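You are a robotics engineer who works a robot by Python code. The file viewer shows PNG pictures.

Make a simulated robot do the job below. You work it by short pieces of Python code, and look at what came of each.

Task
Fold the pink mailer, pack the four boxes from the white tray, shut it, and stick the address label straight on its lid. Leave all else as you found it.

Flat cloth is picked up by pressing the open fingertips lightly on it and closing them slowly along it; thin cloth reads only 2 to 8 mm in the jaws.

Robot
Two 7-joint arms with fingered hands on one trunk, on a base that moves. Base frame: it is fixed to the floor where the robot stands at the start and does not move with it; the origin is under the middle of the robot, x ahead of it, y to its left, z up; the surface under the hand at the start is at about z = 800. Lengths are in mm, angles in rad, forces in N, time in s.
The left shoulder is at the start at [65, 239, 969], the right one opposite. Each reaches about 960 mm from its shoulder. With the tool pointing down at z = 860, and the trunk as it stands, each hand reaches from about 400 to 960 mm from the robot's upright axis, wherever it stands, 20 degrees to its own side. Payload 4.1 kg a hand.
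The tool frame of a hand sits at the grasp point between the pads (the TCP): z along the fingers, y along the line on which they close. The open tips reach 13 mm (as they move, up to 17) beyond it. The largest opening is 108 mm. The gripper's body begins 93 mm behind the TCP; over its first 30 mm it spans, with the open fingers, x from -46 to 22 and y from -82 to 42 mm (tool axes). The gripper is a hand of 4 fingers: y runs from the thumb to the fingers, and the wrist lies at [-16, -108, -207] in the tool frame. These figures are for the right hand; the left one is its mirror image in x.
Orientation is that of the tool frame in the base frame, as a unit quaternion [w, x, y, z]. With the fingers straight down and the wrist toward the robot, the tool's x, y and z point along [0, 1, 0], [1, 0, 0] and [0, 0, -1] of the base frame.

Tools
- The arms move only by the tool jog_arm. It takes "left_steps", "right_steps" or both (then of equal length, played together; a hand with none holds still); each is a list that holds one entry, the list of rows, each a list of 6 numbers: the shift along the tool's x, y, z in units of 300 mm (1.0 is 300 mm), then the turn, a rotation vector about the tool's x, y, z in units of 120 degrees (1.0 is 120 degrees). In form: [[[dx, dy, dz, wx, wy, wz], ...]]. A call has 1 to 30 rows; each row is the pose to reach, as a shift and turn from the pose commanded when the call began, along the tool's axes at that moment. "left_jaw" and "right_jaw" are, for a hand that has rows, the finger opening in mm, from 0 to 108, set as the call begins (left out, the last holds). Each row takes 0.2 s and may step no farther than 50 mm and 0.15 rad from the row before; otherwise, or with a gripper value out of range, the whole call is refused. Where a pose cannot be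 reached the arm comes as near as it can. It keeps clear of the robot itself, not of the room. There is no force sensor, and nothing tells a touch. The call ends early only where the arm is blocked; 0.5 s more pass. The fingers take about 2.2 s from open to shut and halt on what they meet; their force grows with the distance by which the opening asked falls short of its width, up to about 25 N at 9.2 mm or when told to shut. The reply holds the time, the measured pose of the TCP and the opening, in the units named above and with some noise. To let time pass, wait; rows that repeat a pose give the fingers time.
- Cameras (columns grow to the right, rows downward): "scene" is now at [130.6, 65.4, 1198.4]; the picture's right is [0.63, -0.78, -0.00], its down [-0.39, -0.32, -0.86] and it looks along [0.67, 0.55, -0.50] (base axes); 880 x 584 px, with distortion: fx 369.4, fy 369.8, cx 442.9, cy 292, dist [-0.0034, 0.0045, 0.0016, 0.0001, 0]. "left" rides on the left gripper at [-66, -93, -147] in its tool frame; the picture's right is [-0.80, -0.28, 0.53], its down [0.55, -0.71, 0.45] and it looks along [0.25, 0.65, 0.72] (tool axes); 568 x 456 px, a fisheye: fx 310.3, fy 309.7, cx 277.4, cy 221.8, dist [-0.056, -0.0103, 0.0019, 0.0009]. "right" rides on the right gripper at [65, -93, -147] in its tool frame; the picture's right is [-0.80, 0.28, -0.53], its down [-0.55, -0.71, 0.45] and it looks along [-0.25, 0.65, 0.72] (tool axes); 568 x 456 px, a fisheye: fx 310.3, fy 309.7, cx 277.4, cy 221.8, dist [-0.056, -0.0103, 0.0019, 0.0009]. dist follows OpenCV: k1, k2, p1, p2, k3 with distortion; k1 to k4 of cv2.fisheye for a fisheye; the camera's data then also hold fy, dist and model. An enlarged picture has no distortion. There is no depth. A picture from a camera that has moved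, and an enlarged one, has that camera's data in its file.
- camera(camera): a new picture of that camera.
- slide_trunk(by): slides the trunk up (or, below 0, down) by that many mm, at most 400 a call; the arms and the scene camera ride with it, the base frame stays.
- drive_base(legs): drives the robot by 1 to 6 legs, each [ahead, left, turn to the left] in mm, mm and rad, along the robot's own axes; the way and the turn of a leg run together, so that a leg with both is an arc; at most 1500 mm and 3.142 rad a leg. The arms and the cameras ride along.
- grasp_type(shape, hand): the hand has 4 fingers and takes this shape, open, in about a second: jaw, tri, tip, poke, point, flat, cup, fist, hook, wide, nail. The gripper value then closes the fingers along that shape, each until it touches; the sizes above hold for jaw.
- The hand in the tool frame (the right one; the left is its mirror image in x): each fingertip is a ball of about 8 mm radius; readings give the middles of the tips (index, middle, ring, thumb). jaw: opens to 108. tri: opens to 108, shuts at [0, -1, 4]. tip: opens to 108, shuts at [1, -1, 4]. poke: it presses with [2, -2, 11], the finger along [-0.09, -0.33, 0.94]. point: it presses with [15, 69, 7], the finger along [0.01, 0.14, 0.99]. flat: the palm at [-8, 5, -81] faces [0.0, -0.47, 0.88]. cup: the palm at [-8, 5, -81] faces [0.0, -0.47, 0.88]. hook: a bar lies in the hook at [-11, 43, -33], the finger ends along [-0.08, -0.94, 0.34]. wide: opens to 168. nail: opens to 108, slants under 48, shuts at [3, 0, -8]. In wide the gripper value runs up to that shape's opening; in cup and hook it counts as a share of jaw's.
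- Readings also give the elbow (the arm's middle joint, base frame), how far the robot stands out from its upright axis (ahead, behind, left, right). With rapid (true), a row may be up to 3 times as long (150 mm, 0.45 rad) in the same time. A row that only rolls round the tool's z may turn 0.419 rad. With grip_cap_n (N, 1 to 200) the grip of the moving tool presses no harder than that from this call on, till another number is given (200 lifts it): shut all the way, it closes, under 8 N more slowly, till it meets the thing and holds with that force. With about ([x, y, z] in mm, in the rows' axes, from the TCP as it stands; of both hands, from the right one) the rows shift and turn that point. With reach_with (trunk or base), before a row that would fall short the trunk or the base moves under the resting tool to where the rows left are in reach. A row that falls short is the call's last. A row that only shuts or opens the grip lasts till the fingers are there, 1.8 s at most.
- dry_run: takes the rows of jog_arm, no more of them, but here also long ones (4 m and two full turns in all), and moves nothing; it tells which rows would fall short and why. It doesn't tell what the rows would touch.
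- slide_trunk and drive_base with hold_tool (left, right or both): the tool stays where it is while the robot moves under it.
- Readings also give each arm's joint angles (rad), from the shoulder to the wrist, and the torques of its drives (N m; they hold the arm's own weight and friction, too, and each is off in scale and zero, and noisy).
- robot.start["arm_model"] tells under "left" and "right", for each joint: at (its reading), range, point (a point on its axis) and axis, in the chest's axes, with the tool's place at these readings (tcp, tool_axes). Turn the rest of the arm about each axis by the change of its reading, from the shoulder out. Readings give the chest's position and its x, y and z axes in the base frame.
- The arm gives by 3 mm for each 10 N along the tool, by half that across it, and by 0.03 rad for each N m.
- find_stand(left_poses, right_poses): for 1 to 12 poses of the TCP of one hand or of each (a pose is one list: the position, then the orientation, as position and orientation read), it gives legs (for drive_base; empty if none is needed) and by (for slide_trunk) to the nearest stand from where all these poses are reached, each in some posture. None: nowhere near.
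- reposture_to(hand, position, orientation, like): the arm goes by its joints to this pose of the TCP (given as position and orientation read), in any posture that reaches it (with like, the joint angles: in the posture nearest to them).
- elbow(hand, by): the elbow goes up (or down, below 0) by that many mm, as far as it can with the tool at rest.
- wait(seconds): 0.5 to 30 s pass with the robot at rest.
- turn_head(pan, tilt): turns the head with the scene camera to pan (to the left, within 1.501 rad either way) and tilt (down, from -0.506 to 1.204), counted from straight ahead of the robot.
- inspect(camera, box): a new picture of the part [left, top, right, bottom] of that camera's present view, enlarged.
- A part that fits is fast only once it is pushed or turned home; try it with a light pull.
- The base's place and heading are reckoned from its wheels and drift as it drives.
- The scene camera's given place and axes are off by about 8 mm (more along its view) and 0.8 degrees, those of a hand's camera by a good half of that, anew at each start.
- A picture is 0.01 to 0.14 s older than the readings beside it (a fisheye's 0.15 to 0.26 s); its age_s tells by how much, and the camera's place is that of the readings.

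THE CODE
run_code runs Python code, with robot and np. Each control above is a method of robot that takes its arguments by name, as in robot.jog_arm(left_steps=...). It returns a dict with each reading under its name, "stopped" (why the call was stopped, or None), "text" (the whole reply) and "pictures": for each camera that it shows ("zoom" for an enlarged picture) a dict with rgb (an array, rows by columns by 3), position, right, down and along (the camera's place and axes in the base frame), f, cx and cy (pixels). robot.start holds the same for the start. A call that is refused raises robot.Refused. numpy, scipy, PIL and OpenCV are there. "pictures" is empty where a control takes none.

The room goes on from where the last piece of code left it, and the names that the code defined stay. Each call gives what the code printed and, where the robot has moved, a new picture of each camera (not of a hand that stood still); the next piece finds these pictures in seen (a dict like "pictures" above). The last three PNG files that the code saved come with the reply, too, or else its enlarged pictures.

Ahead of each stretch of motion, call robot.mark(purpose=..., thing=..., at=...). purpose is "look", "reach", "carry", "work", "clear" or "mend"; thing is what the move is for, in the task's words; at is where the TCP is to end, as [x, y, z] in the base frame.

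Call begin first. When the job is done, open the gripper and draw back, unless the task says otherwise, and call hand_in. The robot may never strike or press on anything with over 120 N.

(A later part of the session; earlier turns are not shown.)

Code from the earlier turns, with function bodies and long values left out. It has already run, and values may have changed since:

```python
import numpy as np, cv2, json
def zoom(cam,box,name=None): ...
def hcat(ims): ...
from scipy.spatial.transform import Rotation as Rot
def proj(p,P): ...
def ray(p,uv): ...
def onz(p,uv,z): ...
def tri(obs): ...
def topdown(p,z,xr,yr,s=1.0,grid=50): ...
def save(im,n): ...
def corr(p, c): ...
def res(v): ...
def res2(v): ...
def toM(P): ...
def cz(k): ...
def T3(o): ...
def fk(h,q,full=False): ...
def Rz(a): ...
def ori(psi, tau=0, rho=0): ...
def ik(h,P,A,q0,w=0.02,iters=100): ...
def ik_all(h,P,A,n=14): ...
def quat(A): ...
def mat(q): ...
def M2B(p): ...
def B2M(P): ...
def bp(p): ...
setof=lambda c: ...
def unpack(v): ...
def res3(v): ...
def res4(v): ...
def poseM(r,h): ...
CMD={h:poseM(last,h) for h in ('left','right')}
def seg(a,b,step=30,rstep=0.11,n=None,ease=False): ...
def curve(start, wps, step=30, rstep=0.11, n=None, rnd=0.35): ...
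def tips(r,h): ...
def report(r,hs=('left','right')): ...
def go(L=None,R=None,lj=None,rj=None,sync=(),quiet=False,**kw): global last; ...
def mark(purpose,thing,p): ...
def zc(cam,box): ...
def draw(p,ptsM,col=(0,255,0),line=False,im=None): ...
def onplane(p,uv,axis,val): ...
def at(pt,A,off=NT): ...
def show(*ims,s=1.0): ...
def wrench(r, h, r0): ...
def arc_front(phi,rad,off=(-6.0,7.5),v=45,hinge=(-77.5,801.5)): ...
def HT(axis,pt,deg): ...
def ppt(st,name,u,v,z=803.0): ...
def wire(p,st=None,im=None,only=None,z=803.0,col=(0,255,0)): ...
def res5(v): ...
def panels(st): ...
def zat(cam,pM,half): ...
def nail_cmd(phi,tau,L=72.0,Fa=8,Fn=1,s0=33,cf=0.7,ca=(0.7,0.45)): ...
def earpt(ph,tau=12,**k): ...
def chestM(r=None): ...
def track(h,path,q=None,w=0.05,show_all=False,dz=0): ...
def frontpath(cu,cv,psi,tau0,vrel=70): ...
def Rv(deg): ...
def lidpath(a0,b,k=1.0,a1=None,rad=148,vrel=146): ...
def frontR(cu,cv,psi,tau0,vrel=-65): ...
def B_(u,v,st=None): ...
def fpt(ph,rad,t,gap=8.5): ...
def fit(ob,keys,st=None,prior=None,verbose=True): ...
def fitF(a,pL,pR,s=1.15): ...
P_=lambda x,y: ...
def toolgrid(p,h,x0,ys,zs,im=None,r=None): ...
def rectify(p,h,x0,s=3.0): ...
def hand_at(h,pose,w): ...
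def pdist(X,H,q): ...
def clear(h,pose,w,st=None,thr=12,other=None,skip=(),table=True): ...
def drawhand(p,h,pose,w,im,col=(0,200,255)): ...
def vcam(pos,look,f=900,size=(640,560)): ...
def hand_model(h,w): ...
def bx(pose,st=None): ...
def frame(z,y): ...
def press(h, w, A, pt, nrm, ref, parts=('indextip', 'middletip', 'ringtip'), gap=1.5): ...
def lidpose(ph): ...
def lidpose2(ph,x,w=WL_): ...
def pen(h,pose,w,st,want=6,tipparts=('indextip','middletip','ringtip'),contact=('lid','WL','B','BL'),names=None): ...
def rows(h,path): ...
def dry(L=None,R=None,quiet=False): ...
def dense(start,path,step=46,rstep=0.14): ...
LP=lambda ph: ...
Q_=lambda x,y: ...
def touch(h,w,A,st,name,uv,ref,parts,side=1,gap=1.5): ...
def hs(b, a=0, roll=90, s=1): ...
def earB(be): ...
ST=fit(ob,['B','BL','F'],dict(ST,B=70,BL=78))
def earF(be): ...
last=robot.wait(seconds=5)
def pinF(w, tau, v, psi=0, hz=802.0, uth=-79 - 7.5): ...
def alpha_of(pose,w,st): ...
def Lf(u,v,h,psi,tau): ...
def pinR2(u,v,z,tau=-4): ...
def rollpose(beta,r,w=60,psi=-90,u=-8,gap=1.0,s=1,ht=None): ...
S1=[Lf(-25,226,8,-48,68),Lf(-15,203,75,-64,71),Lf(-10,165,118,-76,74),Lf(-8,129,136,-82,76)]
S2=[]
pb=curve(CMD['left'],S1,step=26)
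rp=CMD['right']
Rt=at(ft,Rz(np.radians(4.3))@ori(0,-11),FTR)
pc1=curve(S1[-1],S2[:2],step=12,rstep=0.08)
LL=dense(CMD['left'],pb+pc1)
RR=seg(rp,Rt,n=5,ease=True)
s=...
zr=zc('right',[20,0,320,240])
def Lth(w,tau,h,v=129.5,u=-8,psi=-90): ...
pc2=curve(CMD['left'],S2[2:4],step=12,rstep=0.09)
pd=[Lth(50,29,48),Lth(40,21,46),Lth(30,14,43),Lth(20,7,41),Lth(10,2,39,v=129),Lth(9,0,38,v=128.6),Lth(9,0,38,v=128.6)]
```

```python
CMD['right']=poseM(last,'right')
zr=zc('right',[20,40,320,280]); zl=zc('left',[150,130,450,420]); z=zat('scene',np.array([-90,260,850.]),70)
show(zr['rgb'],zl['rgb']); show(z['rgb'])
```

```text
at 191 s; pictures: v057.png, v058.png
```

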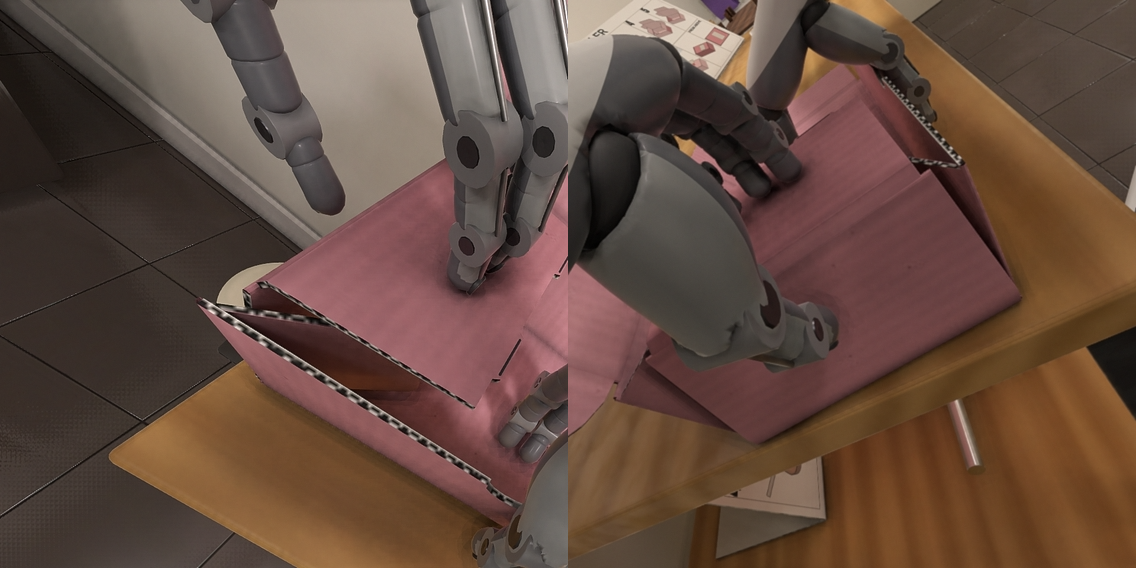

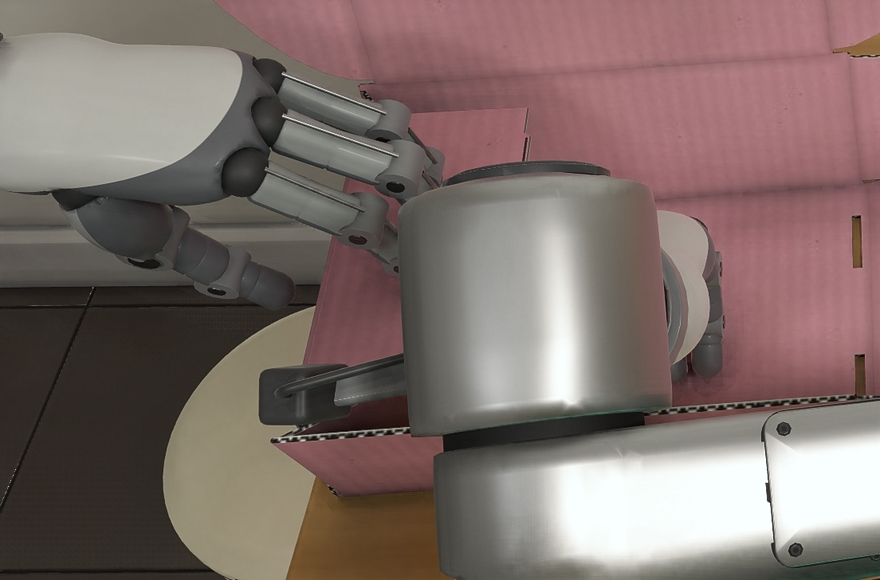

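```python
ob=[(zr,'F',(-154.3,117.8,801.5),(201,301)),(zr,'oL',(-77.6,199.4,801.5),(247,291)),(zr,'iL',(-74,206,801.5),(263,284)),(zr,'iL',(-70.7,281.5,801.5),(476,406)),
(zl,'base',(-77.5,119.5,800.5),(453,297)),(zl,'base',(77.5,119.5,800.5),(194,441)),(zl,'oL',(-77.6,199.4,800),(364,170)),(zl,'F',(-154.3,117.8,801.5),(396,165)),(zl,'iL',(-70.7,281.5,800),(293,97)),
(z,'iL',(70.7,281.5,800),(527,108)),(z,'F',(-154.3,117.8,801.5),(273,439)),(z,'base',(-77.5,119.5,800.5),(337,495)),(z,'B',(154,117.8,801.5),(360,88)),(z,'base',(40,-114),(857,241))]
s=dict(ST); s.update(F=80,FL=130,BL=110,oL=100,sL=40,iL=40)
s=fit(ob,['du','dv','yaw','F','B','oL','sL','iL'],s)
ims=[]
for FL in (125,140):
    s['FL']=FL; ims.append(wire(zr,s,only=('base','F','FL','oL','sL','iL')))
show(*ims,wire(zl,s,only=('base','F','FL','oL','sL','iL','B','BL')))
report(last)
```

```text
{'du': -83.4, 'dv': 189.4, 'yaw': 4.4, 'F': 82.6, 'B': 69.8, 'oL': 96.1, 'sL': 32.5, 'iL': 51.9} rms mm 1.31
time: 191.1 | left joints allow a turn about the tool's z of: [2.618, -2.269] | stopped in row 5 (left hand): the arm was blocked; the commanded pose is now the measured one | stopped: stopped in row 5 (left hand): the arm was blocked; the commanded pose is now the measured one
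  left pos [-101.6  292.4  882.7] err [0. 0. 0.] [0. 0. 0.] w 67.2 q [ 0.17  0.87 -0.05  1.92  1.84 -1.4  -1.08] tq [7.95, 15.77, 6.8, 0.96, -2.06, -0.51, -0.38]
     tips tool [[-9.3, 40.7, 5.5], [9.0, 43.0, 3.9], [27.5, 38.6, -0.2], [3.8, -39.8, 2.4]] idx [-109.1  252.   892.2] thumb [-99.3 328.7 866.1]
  right pos [-143.   169.   821.6] err [0. 0. 0.] [0. 0. 0.] w 54.9 q [ 0.86  0.05 -1.37  1.79  0.34 -1.77  1.62] tq [11.99, -1.94, 6.92, 5.18, -1.02, 0.14, 0.12]
     tips tool [[10.1, 36.0, 3.7], [-10.3, 35.1, 4.5], [-27.3, 33.9, 0.5], [-3.2, -34.7, 3.3]] idx [-108.8  181.7  812.5] thumb [-177.4  163.3  823.6]
at 191 s; pictures: v059.png
```

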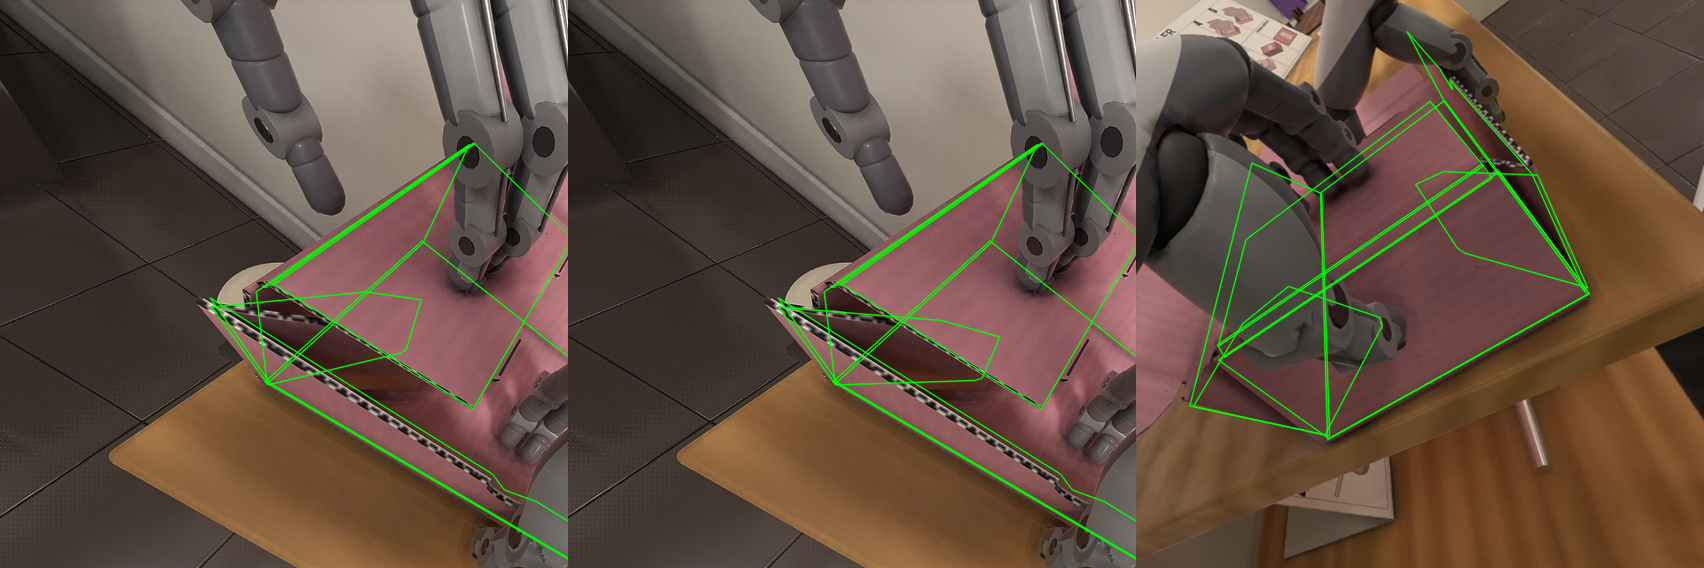

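```python
s_blk=dict(s); ST.update({k:s[k] for k in ('du','dv','yaw','F','B')})
c0=CMD['left']; r0=CMD['right']; ev=Rz(np.radians(ST['yaw']))[:,1]
LL=[(c0[0]+ev*a+[0,0,b],c0[1]) for a,b in ((1,4),(4,6),(9,6),(13,6),(16,6))]
RR=seg(r0,(r0[0]+[0,0,-7],r0[1]),n=2)
mark('mend','pink mailer (left side wall)',LL[-1][0])
go(LL,RR,lj=63)
zr=zc('right',[20,40,320,280]); zl=zc('left',[150,130,450,420]); show(zr['rgb'],zl['rgb'])
```

```text
time: 192.7 | left joints allow a turn about the tool's z of: [2.443, -2.443] | right joints allow a turn about the tool's z of: [1.396, -3.84] | stopped: None
  left pos [-103.4  308.4  888.4] err [-0.5  0.1 -0.3] [2.  0.1 0.5] w 61.6 q [ 0.16  0.9  -0.04  1.92  1.84 -1.42 -1.07] tq [9.7, 16.96, 8.08, 3.14, -1.04, -0.56, 0.28]
     tips tool [[-9.4, 38.1, 3.5], [9.6, 37.4, 3.8], [27.5, 38.6, -0.2], [4.4, -39.6, 3.5]] idx [-110.8  270.7  897.5] thumb [-100.7  344.8  872.1]
  right pos [-142.9  168.2  820. ] err [ 0.1 -0.8  5.4] [ 0.2 -0.3 -0.1] w 57.1 q [ 0.85  0.06 -1.38  1.78  0.33 -1.76  1.62] tq [8.17, 0.27, 3.08, 2.25, 0.74, -0.04, -0.13]
     tips tool [[8.7, 33.9, 3.5], [-9.7, 34.9, 2.9], [-27.3, 33.9, 0.5], [-4.5, -37.7, 3.2]] idx [-110.6  179.3  811.6] thumb [-180.2  161.   822.4]
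at 193 s; pictures: scene, left, v060.png
```

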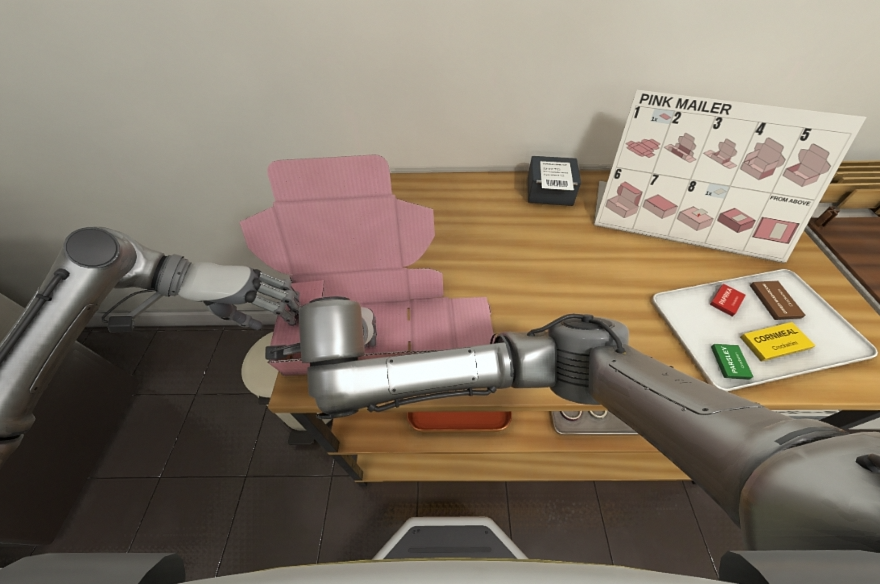

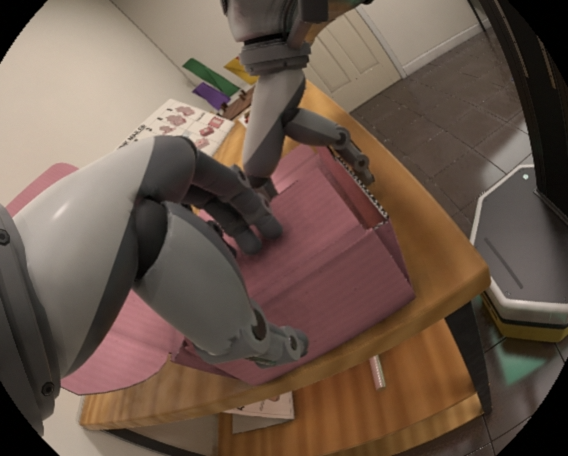

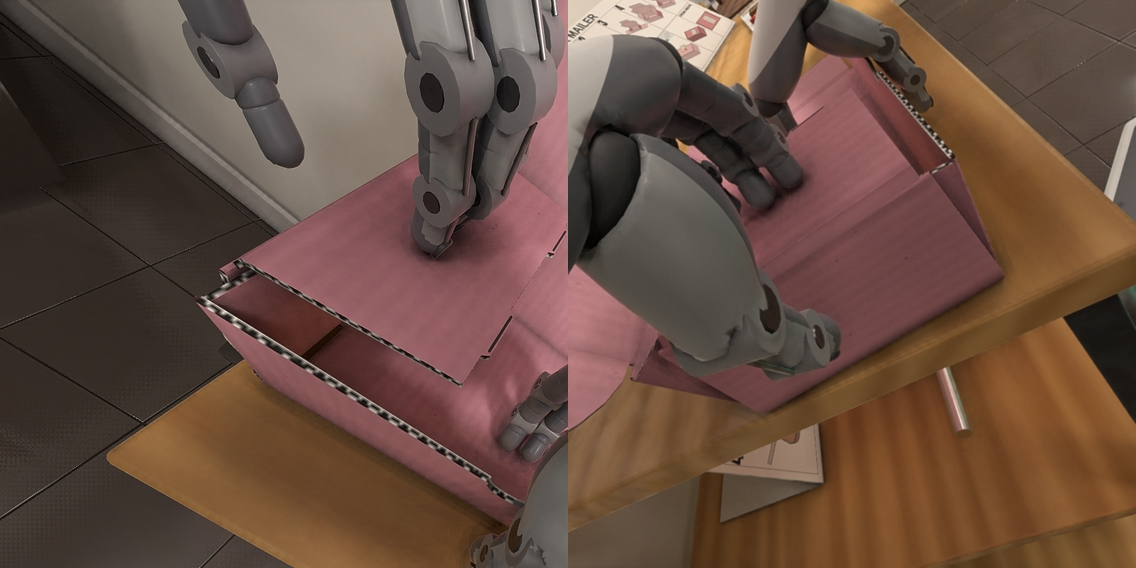

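```python
ob=[(zr,'F',(-154.3,117.8,801.5),(201,300)),(zr,'oL',(-77.6,199.4,801.5),(223,273)),(zr,'iL',(-74,206,801.5),(241,262)),(zr,'iL',(-70.7,281.5,801.5),(462,383)),
(zl,'base',(-77.5,119.5,800.5),(435,277)),(zl,'base',(77.5,119.5,800.5),(197,412)),(zl,'oL',(-77.6,199.4,800),(364,172)),(zl,'F',(-154.3,117.8,801.5),(387,160)),(zl,'iL',(-70.7,281.5,800),(286,90))]
s=dict(ST); s.update(F=82,FL=90,BL=90,oL=90,sL=40,iL=40)
s=fit(ob,['du','dv','yaw','F','oL','sL','iL'],s)
def B_(p,st=None):
    st=st or ST; return Rz(np.radians(st['yaw'])).T@(np.array(p)-[st['du'],st['dv'],0])
print([B_(t).round(1) for t in tips(last,'left')])
A=Rz(np.radians(ST['yaw'])).T@CMD['left'][1]; print(A.round(2), np.degrees(np.arcsin(A[2,1])))
show(wire(zr,s,only=('base','F','FL','oL','sL','iL')),wire(zl,s,only=('base','F','oL','sL','iL','B')))
```

```text
{'du': -82.7, 'dv': 190.9, 'yaw': 4.6, 'F': 82.1, 'oL': 90.6, 'sL': 33.6, 'iL': 52.2} rms mm 0.83
[array([-21.1,  83.2, 897.5]), array([ -2.1,  83.5, 897.4]), array([ 15.7,  83.4, 902. ]), array([ -5.5, 156.3, 872.1])]
[[ 1.   -0.03  0.01]
 [-0.03 -0.93 -0.36]
 [ 0.02  0.36 -0.93]] 21.312667608551447
at 193 s; pictures: v061.png
```

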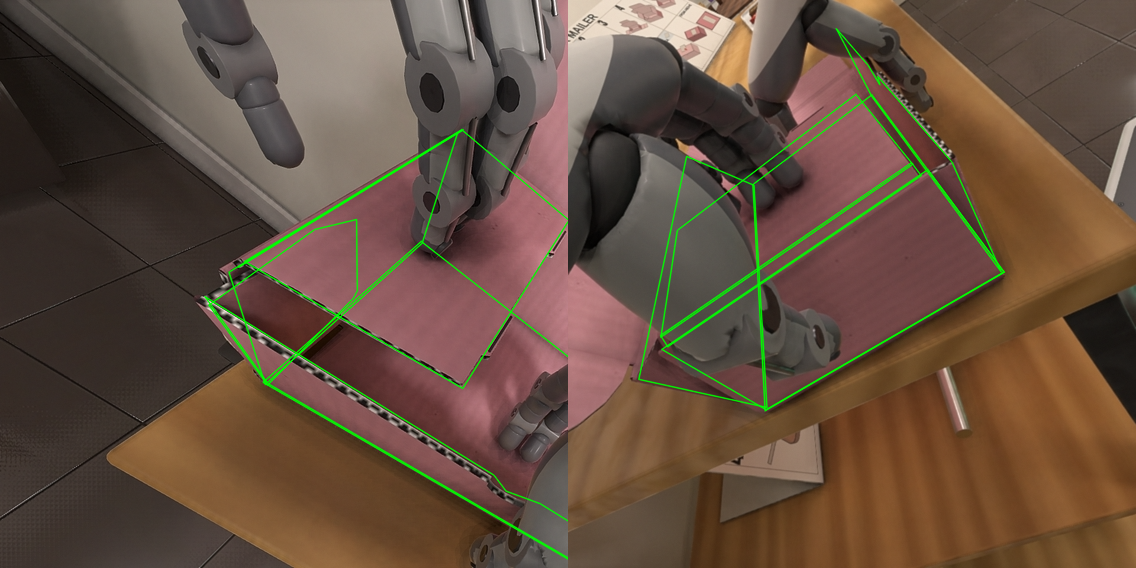

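```python
ST.update(du=-83.0,dv=190.2,yaw=4.5,F=82)
pA=seg(CMD['left'],Lth(35,25,73.5,v=132.5,u=-4),n=3)
pB=[Lth(35,25,h,v=v,u=-4) for h,v in ((67,133),(59,133),(51,132.5),(44,132))]
mark('work','pink mailer (left side wall)',pB[-1][0])
go(pA,lj=35,quiet=True); print([B_(t).round(1) for t in tips(last,'left')])
go(pB); print([B_(t).round(1) for t in tips(last,'left')])
zr=zc('right',[20,40,320,280]); zl=zc('left',[150,130,450,420]); show(zr['rgb'],zl['rgb'])
```

```text
[array([-23.8,  94.2, 893.5]), array([ -6.1,  94.1, 894. ]), array([ 11.9,  89. , 900.1]), array([-17.7, 119.2, 890.3])]
STOPPED time: 195.5
left_position: [309.9, 722.3, 886.4]
left_orientation: [0.219, 0.942, 0.246, 0.063]
left_gripper_width: 32.2
left_shape: jaw
left_fingertips: [[-8.8, 24.7, 5.5], [9.9, 25.6, 5.2], [28.0, 26.6, -0.5], [1.4, -25.8, 3.1]]
left_joint angles: [0.138, 0.859, 0.005, 1.866, 1.925, -1.414, -1.131]
left_joint torques: [8.29, 15.67, 5.66, 2.79, -1.28, -0.49, 0.15]
left_elbow: [-93.8, 779.9, 991.2]
right_position: [332.5, 583.5, 821.5]
right_orientation: [-0.036, 0.508, 0.859, -0.054]
right_gripper_width: 59.1
right_shape: jaw
right_fingertips: [[8.6, 36.3, 3.6], [-10.0, 36.8, 3.8], [-27.3, 33.9, 0.5], [-3.8, -38.9, 2.7]]
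right_joint angles: [0.853, 0.054, -1.386, 1.785, 0.311, -1.763, 1.628]
right_joint torques: [12.37, -4.13, 7.75, 5.18, -0.98, -0.09, 0.0]
right_elbow: [402.0, 218.0, 982.8]
left joints allow a turn about the tool's z of: [2.443, -3.491]
trunk travel left (down, up): [-743.0, 197.0]
robot x, y, heading: [-9.6, 233.5, 0.433]
stands out: [542.0, 289.0, 608.0, 307.0]
chest position: [-7.3, 241.5, 1234.3]
chest axes: [[0.9081, 0.4187, -0.0012], [-0.4187, 0.9081, -0.0015], [0.0005, 0.0019, 1.0]]
head pan, tilt: [0.0, 0.901]
stopped in row 4 (left hand): the arm was blocked; the commanded pose is now the measured one
time: 195.5 | left joints allow a turn about the tool's z of: [2.443, -3.491] | stopped in row 4 (left hand): the arm was blocked; the commanded pose is now the measured one | stopped: stopped in row 4 (left hand): the arm was blocked; the commanded pose is now the measured one
  left pos [-104.1  304.5  886.4] err [ 1.5  5.6 27.4] [-1.3 -0.7  0.2] w 32.2 q [ 0.14  0.86  0.    1.87  1.92 -1.41 -1.13] tq [8.29, 15.67, 5.66, 2.79, -1.28, -0.49, 0.15]
     tips tool [[-8.8, 24.7, 5.5], [9.9, 25.6, 5.2], [28.0, 26.6, -0.5], [1.4, -25.8, 3.1]] idx [-111.   279.3  892.3] thumb [-104.4  326.3  872.2]
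Traceback (most recent call last):
  File "code93", line 6, in <module>
    go(pB); print([B_(t).round(1) for t in tips(last,'left')])
    ~~^^^^
  File "code22", line 64, in go
    raise RuntimeError('stopped')
RuntimeError: stopped
at 196 s; pictures: scene, left
```

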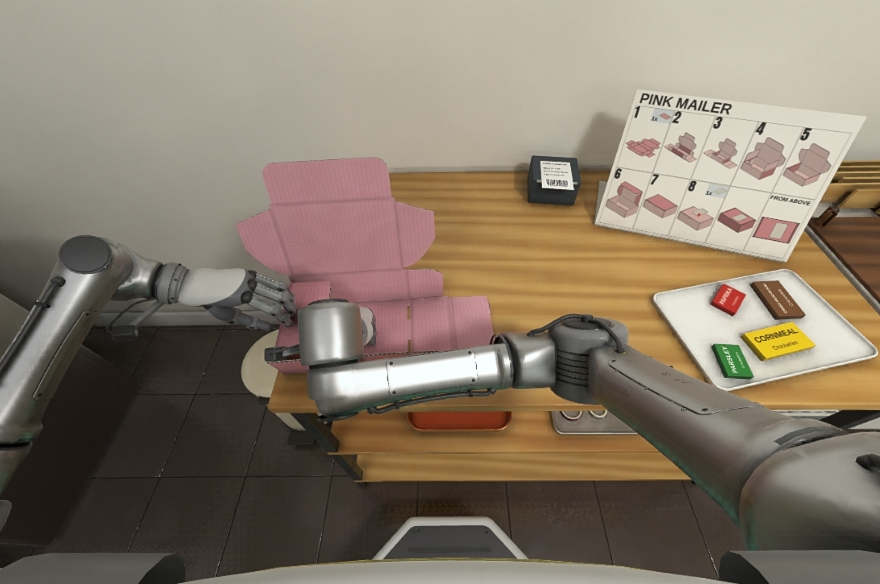

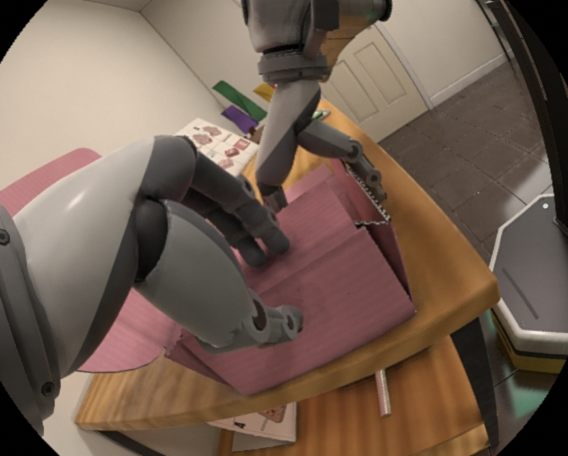

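```python
CMD['right']=poseM(last,'right')
print([B_(t).round(1) for t in tips(last,'left')])
zr=zc('right',[20,40,320,280]); zl=zc('left',[150,130,450,420]); z=zat('scene',np.array([-90,260,850.]),70)
show(zr['rgb'],zl['rgb']); show(z['rgb'])
```

```text
[array([-20.9,  91. , 892.3]), array([ -2.2,  90.4, 893.2]), array([ 15.8,  92.1, 899. ]), array([-10.6, 137.4, 872.2])]
at 196 s; pictures: v062.png, v063.png
```

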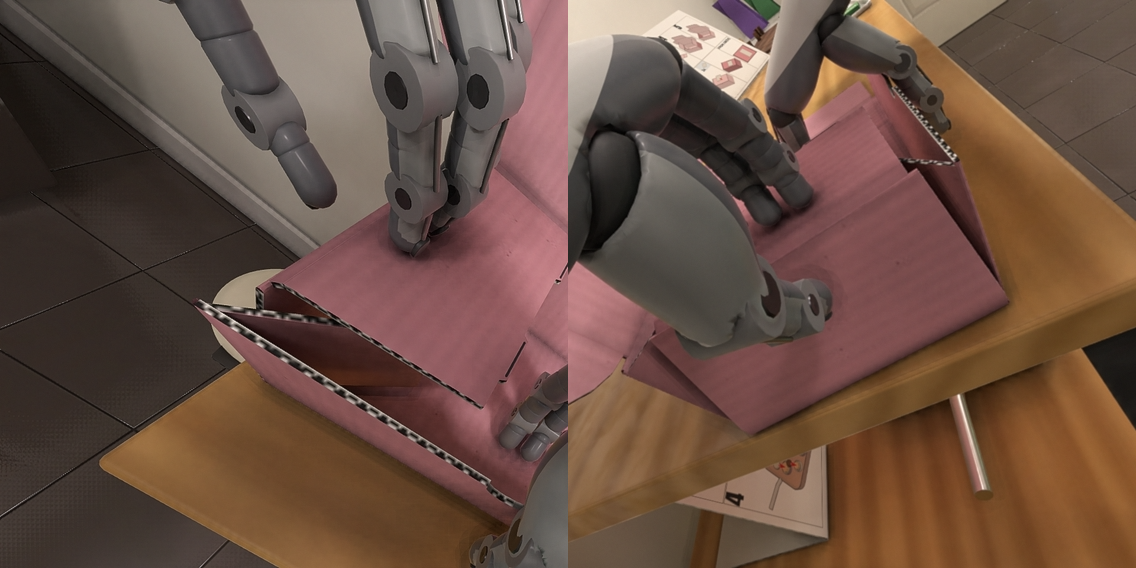

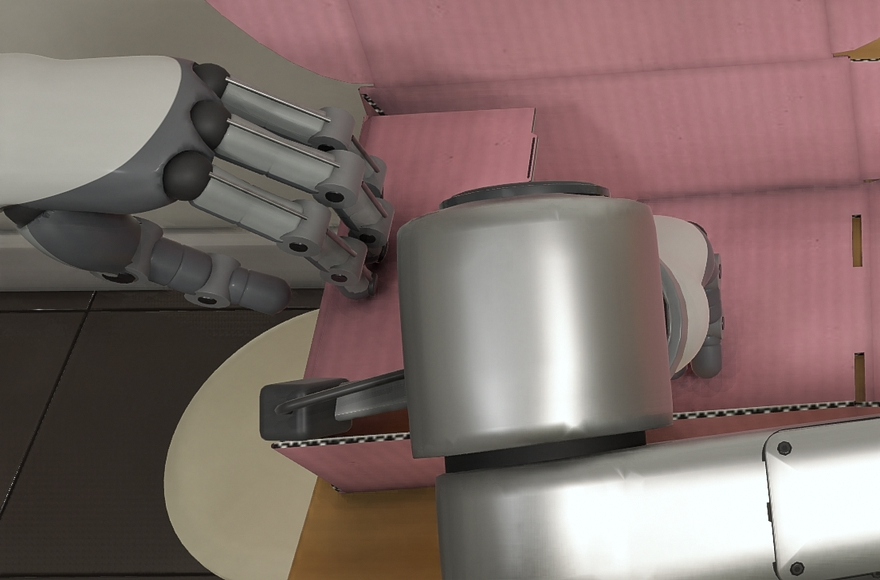

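```python
c0=CMD['left']; r0=CMD['right']; ev=Rz(np.radians(ST['yaw']))[:,1]
LL=[(c0[0]+ev*a+[0,0,b],c0[1]) for a,b in ((-4,3),(-11,4),(-18,5),(-20,6),(-15,6),(-9,6),(-4,5.5),(-2,5))]
RR=seg(r0,(r0[0]+[0,0,-7],r0[1]),n=2)
mark('mend','pink mailer (left side wall)',LL[-1][0])
go(LL,RR); print([B_(t).round(1) for t in tips(last,'left')])
zr=zc('right',[20,40,320,280]); zl=zc('left',[150,130,450,420]); show(zr['rgb'],zl['rgb'])
```

```text
time: 197.7 | left joints allow a turn about the tool's z of: [2.443, -3.316] | right joints allow a turn about the tool's z of: [1.396, -3.84] | stopped: None
  left pos [-103.7  303.3  888.9] err [ 0.2  0.7 -2.5] [0.6 0.2 0.2] w 37.1 q [ 0.14  0.86 -0.    1.88  1.91 -1.41 -1.12] tq [11.47, 16.36, 8.78, 4.27, -0.57, -0.3, 0.25]
     tips tool [[-8.7, 26.3, 5.5], [9.2, 29.1, 5.0], [28.0, 26.6, -0.5], [1.4, -25.8, 3.1]] idx [-110.3  276.5  895.3] thumb [-104.1  325.2  874.9]
  right pos [-141.1  169.7  819.6] err [0.6 0.7 5.1] [ 0.3 -0.6 -0. ] w 58.5 q [ 0.85  0.05 -1.39  1.78  0.29 -1.75  1.63] tq [8.82, -3.06, 2.75, 1.9, 1.16, 0.48, -0.02]
     tips tool [[7.9, 34.7, 4.5], [-10.3, 35.8, 3.5], [-27.3, 33.9, 0.5], [-3.8, -38.9, 2.7]] idx [-107.8  180.1  811.1] thumb [-179.7  163.2  821.5]
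[array([-20.4,  88.2, 895.3]), array([ -2.5,  86. , 897.1]), array([ 16.2,  90.7, 901.1]), array([-10.4, 136.2, 874.9])]
at 198 s; pictures: scene, left, v064.png
```

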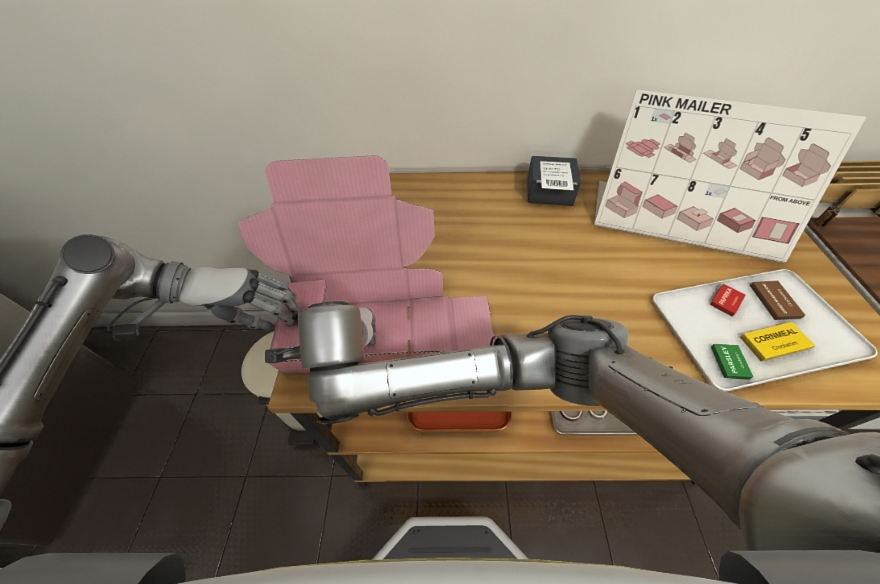

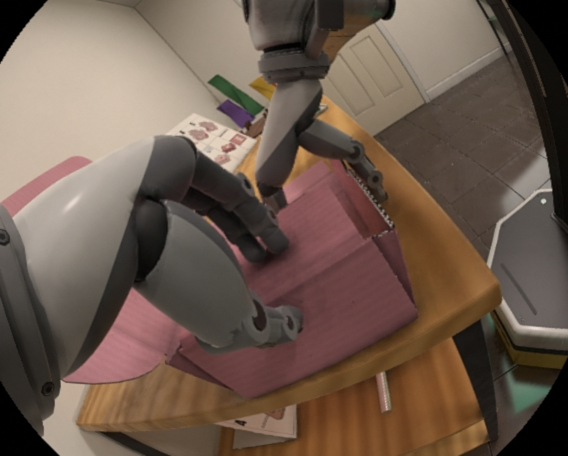

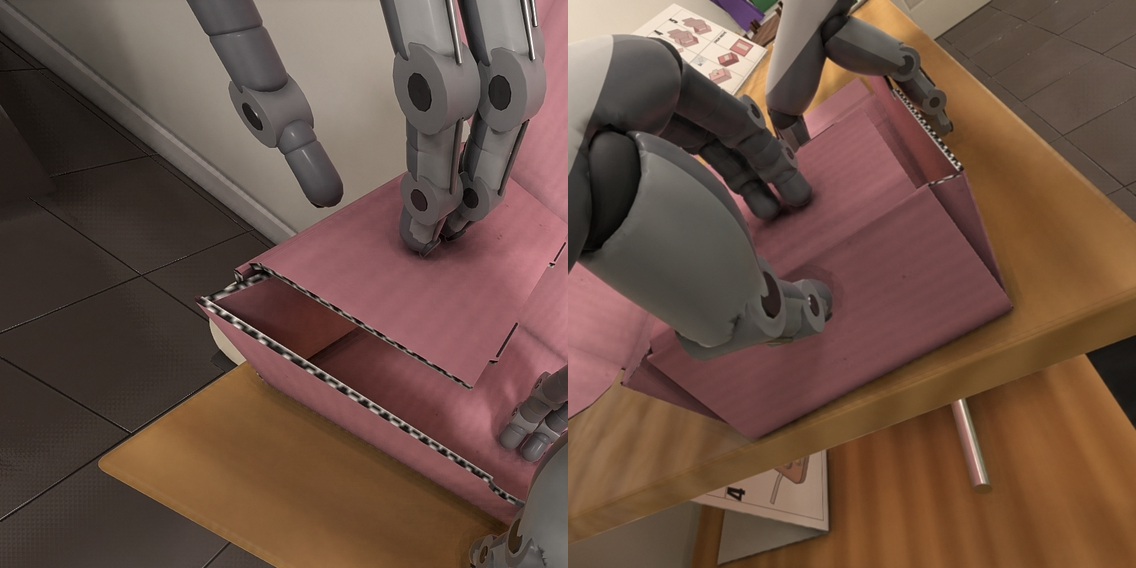

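```python
def Lfi(v,h,tau,w=35,u=-3,psi=-90):
    A=ori(psi,tau); p=np.array([u,v,801.5+h])-A@np.array([10,w/2+9,4.5]); return bx((p,A))
pB=[Lfi(*a) for a in ((90,94.5,28),(92.5,92,31),(93.5,87,33),(93,81,35),(92,74,35),(91,66,35),(90.5,60,35))]
print([B_(P[0]+P[1]@[1.4,-25.8,3]).round(0) for P in pB])
mark('work','pink mailer (left side wall)',pB[-1][0])
try:
    go(pB)
finally:
    print([B_(t).round(1) for t in tips(last,'left')])
    zr=zc('right',[20,40,320,280]); zl=zc('left',[150,130,450,420]); show(zr['rgb'],zl['rgb'])
```

```text
[array([-12., 137., 873.]), array([-12., 138., 868.]), array([-12., 138., 861.]), array([-12., 137., 854.]), array([-12., 136., 847.]), array([-12., 135., 839.]), array([-12., 134., 833.])]
STOPPED time: 199.9
left_position: [314.6, 721.4, 880.0]
left_orientation: [0.327, 0.911, 0.232, 0.097]
left_gripper_width: 34.4
left_shape: jaw
left_fingertips: [[-9.1, 21.2, 4.7], [8.7, 23.1, 4.2], [28.0, 23.6, 0.3], [1.4, -25.8, 3.1]]
left_joint angles: [0.133, 0.766, 0.073, 1.686, 2.089, -1.489, -1.309]
left_joint torques: [1.71, 18.22, 3.04, -2.7, -5.27, -1.12, -0.5]
left_elbow: [-81.2, 758.3, 968.5]
right_position: [333.3, 584.9, 819.7]
right_orientation: [-0.032, 0.508, 0.86, -0.042]
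right_gripper_width: 58.0
right_shape: jaw
right_fingertips: [[8.8, 37.0, 3.1], [-9.8, 36.8, 3.8], [-27.2, 33.7, -0.5], [-3.6, -36.7, 2.8]]
right_joint angles: [0.852, 0.052, -1.398, 1.775, 0.284, -1.751, 1.635]
right_joint torques: [11.92, -5.34, 7.35, 6.38, -0.83, 0.02, 0.03]
right_elbow: [401.9, 218.4, 981.3]
left joints allow a turn about the tool's z of: [2.094, -3.665]
trunk travel left (down, up): [-743.0, 197.0]
robot x, y, heading: [-9.6, 233.5, 0.433]
stands out: [542.0, 289.0, 583.0, 309.0]
chest position: [-7.3, 238.3, 1235.8]
chest axes: [[0.9081, 0.4187, -0.0004], [-0.4187, 0.9081, 0.0002], [0.0004, 0.0, 1.0]]
head pan, tilt: [0.0, 0.901]
stopped in row 7 (left hand): the arm was blocked; the commanded pose is now the measured one
time: 199.9 | left joints allow a turn about the tool's z of: [2.094, -3.665] | stopped in row 7 (left hand): the arm was blocked; the commanded pose is now the measured one | stopped: stopped in row 7 (left hand): the arm was blocked; the commanded pose is now the measured one
  left pos [-100.3  301.7  880. ] err [ 4.7 -1.9 30. ] [-4.7 -1.8 -0.2] w 34.4 q [ 0.13  0.77  0.07  1.69  2.09 -1.49 -1.31] tq [1.71, 18.22, 3.04, -2.7, -5.27, -1.12, -0.5]
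     tips tool [[-9.1, 21.2, 4.7], [8.7, 23.1, 4.2], [28.0, 23.6, 0.3], [1.4, -25.8, 3.1]] idx [-108.1  281.8  889.7] thumb [-99.7 319.7 861.1]
[array([-17.9,  93.3, 889.7]), array([ -0.1,  92.1, 891.8]), array([ 19.1,  94.2, 895.6]), array([ -6.5, 130.4, 861.1])]
Traceback (most recent call last):
  File "code96", line 7, in <module>
    go(pB)
    ~~^^^^
  File "code22", line 64, in go
    raise RuntimeError('stopped')
RuntimeError: stopped
at 200 s; pictures: scene, left, v065.png
```

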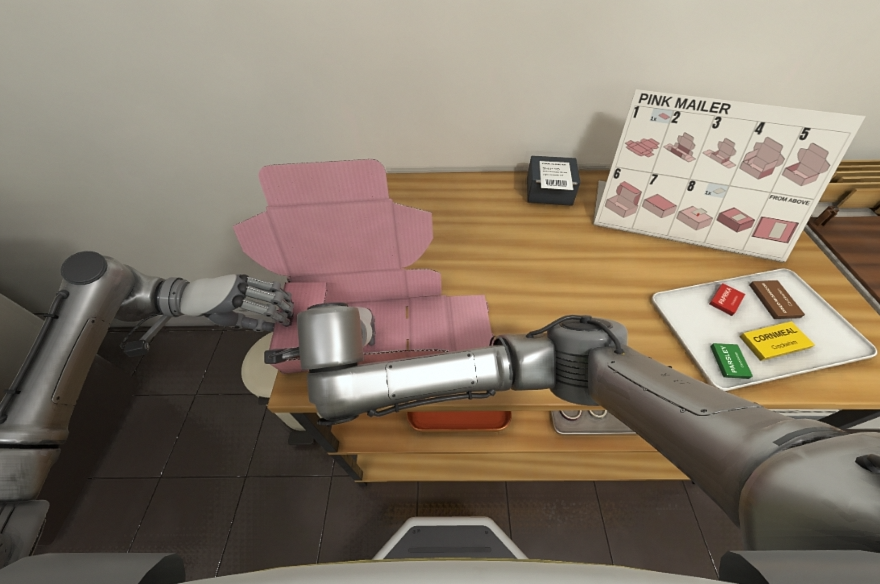

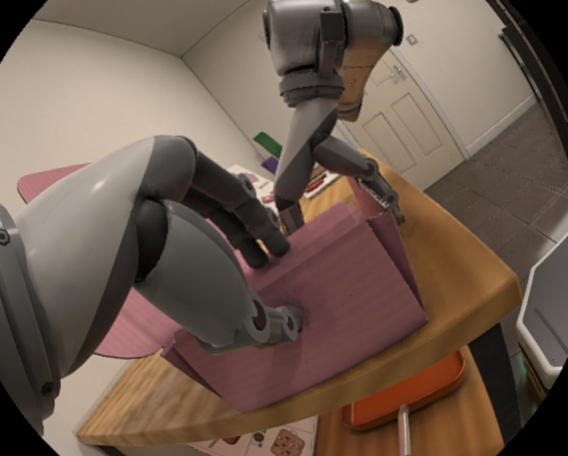

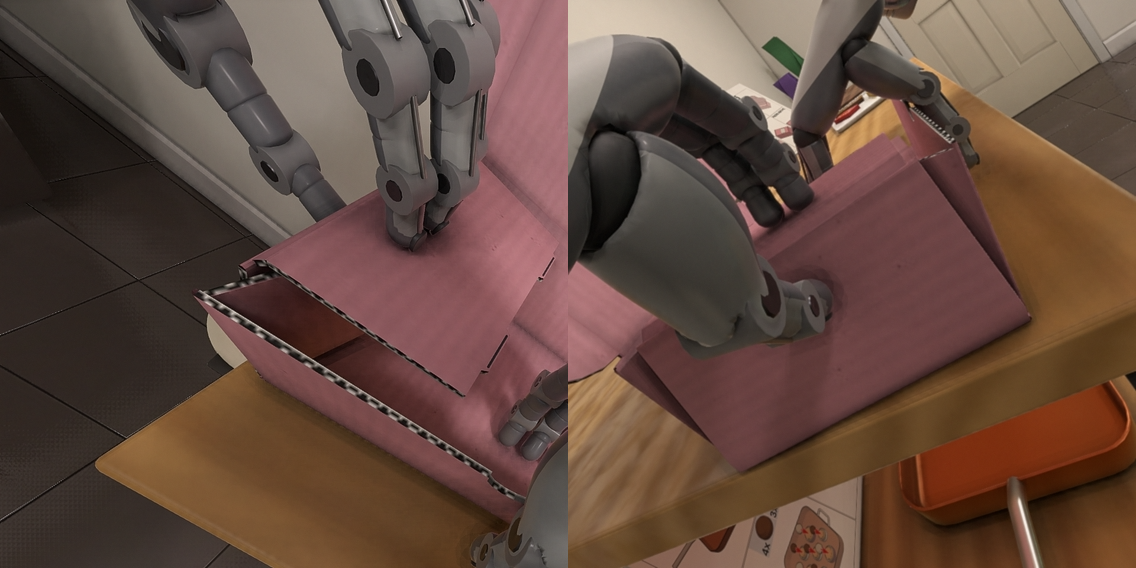

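```python
CMD['right']=poseM(last,'right')
c0=CMD['left']; r0=CMD['right']
ST.update(F=81,B=69,FL=98,BL=98,oL=92,sL=35,iL=52)
def hsR(b,B,v,h,st=None,a=0):
    # R pinch pose on the back wall plane (angle B), at v and h along the wall
    Bq=np.radians(B); A=frame([0,np.cos(np.radians(b)),-np.sin(np.radians(b))],[1,0,0]); A=Rot.from_euler('y',90-B,degrees=True).as_matrix()@Rz(np.radians(a))@A
    return bx((np.array([77.5+h*np.cos(Bq),v,801.5+h*np.sin(Bq)]),A),st)
Rg=hsR(30,69,-148,44); Rpre=(Rg[0]-Rg[1][:,2]*75,Rg[1])
Ru=(r0[0]+[0,-8,92],r0[1]); Rm=(np.array([-70,-10,925.]),seg(r0,Rpre,n=4)[2][1])
RR=curve(r0,[Ru,Rm,Rpre],step=42,rstep=0.13)
track('right',RR+[Rg])
for P in RR+[Rg]: print(P[0].round(0),clear('right',P,58,ST,other=(c0,35)))
LL=[(c0[0]+[0,0,b],c0[1]) for b in (3,6)]
if dry(LL,RR):
    mark('mend','pink mailer (back wall)',Rpre[0])
    go(LL,RR); print([B_(t).round(1) for t in tips(last,'left')])
    z=zat('scene',np.array([-70,190,850.]),100); zr=zat('right',np.array([-80,280,850.]),70); show(wire(z),zr['rgb'])
```

```text
max err 0.0 min margin 0.16 end q [ 0.58  0.46 -0.84  1.69  0.89 -0.76  1.4 ] elbow [-289. -370.  957.]
[-140.  168.  843.] {'F': 'thumb -6'}
[-140.  165.  872.] {'F': 'thumbtip -3'}
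[-138.  156.  903.] {}
[-128.  131.  914.] {}
[-117.  105.  916.] {}
[-106.   78.  918.] {}
[-95.  51. 920.] {}
[-84.  24. 922.] {}
[-67.   2. 921.] {}
[-38. -11. 911.] {}
[ -8. -12. 898.] {}
[ 19. -13. 887.] {}
[ 40. -14. 878.] {}
[ 22.  50. 843.] {'table': 'ringtip -1'}
every row is in reach
time: 204.1 | left joints allow a turn about the tool's z of: [2.094, -3.665] | right joints allow a turn about the tool's z of: [2.269, -0.349] | stopped: None
  left pos [-100.3  306.4  878.5] err [-0.1  4.7 -7.5] [1.4 0.5 0.4] w 35.0 q [ 0.12  0.78  0.07  1.7   2.07 -1.48 -1.3 ] tq [10.81, 13.98, 5.68, 4.38, -0.7, -0.03, 0.13]
     tips tool [[-9.5, 24.9, 4.7], [9.7, 26.3, 4.9], [28.6, 26.1, 0.6], [1.4, -25.8, 3.1]] idx [-108.2  283.3  890.1] thumb [-100.1  324.8  860.1]
  right pos [ 40.4 -12.7 873.1] err [ 0.3  1.1 -4.5] [-0.2  0.8  0.2] w 59.4 q [ 0.66  0.67 -0.9   1.76  1.09 -0.7   1.39] tq [16.13, 9.1, 10.6, 7.95, -0.95, 1.67, -0.12]
     tips tool [[8.8, 37.0, 3.1], [-10.2, 37.9, 4.0], [-27.0, 38.3, 0.2], [-4.2, -37.8, 2.3]] idx [ 76.3  -2.6 865. ] thumb [  3.7 -15.7 882.7]
[array([-17.8,  94.7, 890.1]), array([  1.4,  93.6, 891.2]), array([ 20.2,  96.5, 894.8]), array([ -6.5, 135.5, 860.1])]
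at 204 s; pictures: scene, right, left, v066.png
```

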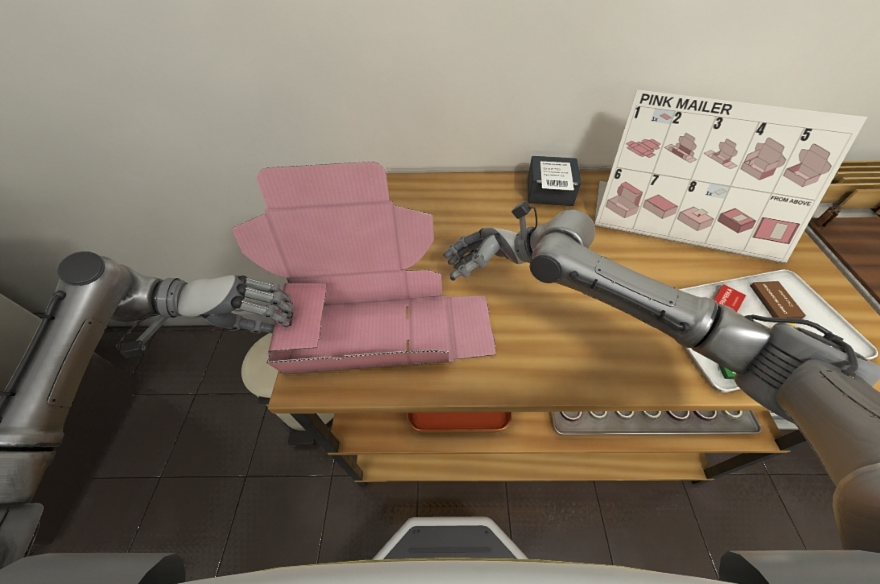

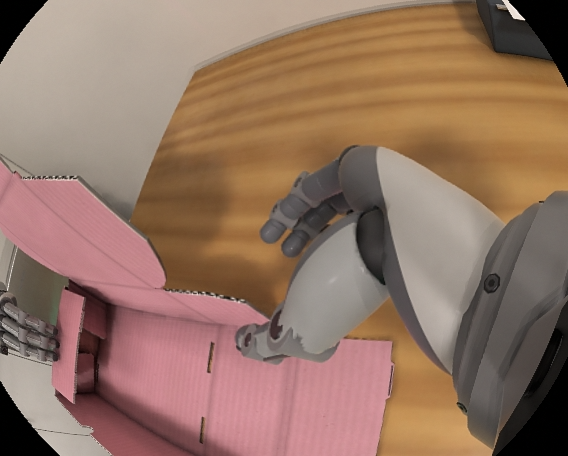

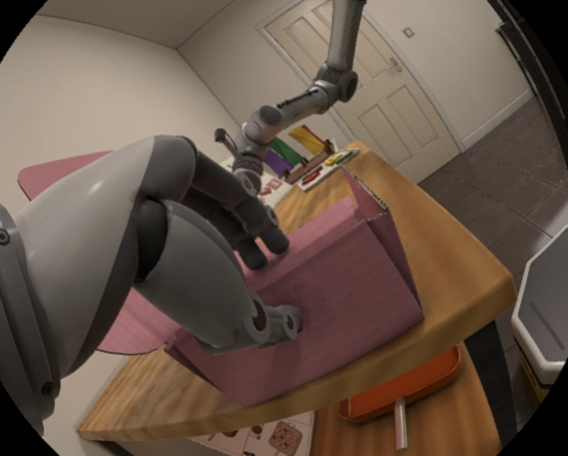

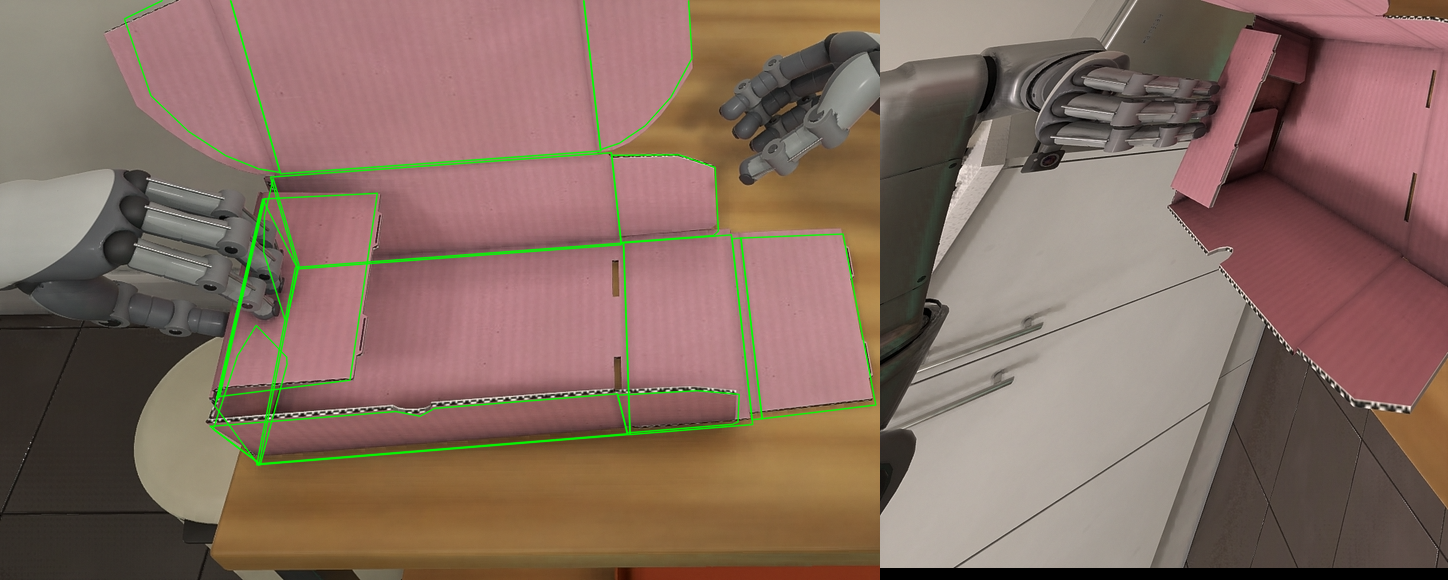

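```python
def avgpose(h,n=6):
    ps=[poseM(robot.camera(camera=h),h) if (h+'_position') in robot.camera(camera=h) else poseM(last,h) for _ in range(1)]
    return ps[0]
CMD['right']=poseM(last,'right'); CMD['left']=poseM(last,'left')
zr=zc('right',[20,270,150,430]); zr2=zc('right',[0,150,330,456])
ob=[(z,'base',(40,-114),(615,277)),(z,'base',(-40,-114),(618,374)),(z,'iR',(70.7,-281.5),(841,230)),(z,'iR',(-70.7,-281.5),(874,400)),(z,'base',(-77.5,119.5,800.5),(257,458)),(z,'F',(-154.3,117.8,801.5),(209,420)),(z,'FR',(-136.4,-189.8,801.5),(740,392)),(z,'B',(154,117.8,801.5),(268,177)),(z,'BR',(136.4,-189.8,801.5),(716,166)),(z,'WL',(273.3,178.2),(106,34)),(z,'iL',(70.7,281.5,800),(380,193)),(z,'iL',(-70.7,281.5,800),(353,379)),(z,'oL',(-77.6,199.4,800),(213,390))]
s=fit(ob,['du','dv','yaw','F','B','lid','oL','iL'],ST)
show(zr['rgb'],wire(zr,s,only=('base','FL','BL','iL','F','B')),wire(zr2,s))
```

```text
{'du': -76.3, 'dv': 191.2, 'yaw': 4.1, 'F': 79.1, 'B': 78.0, 'lid': 1.5, 'oL': 92.2, 'iL': 61.4} rms mm 1.04
at 204 s; pictures: v067.png
```

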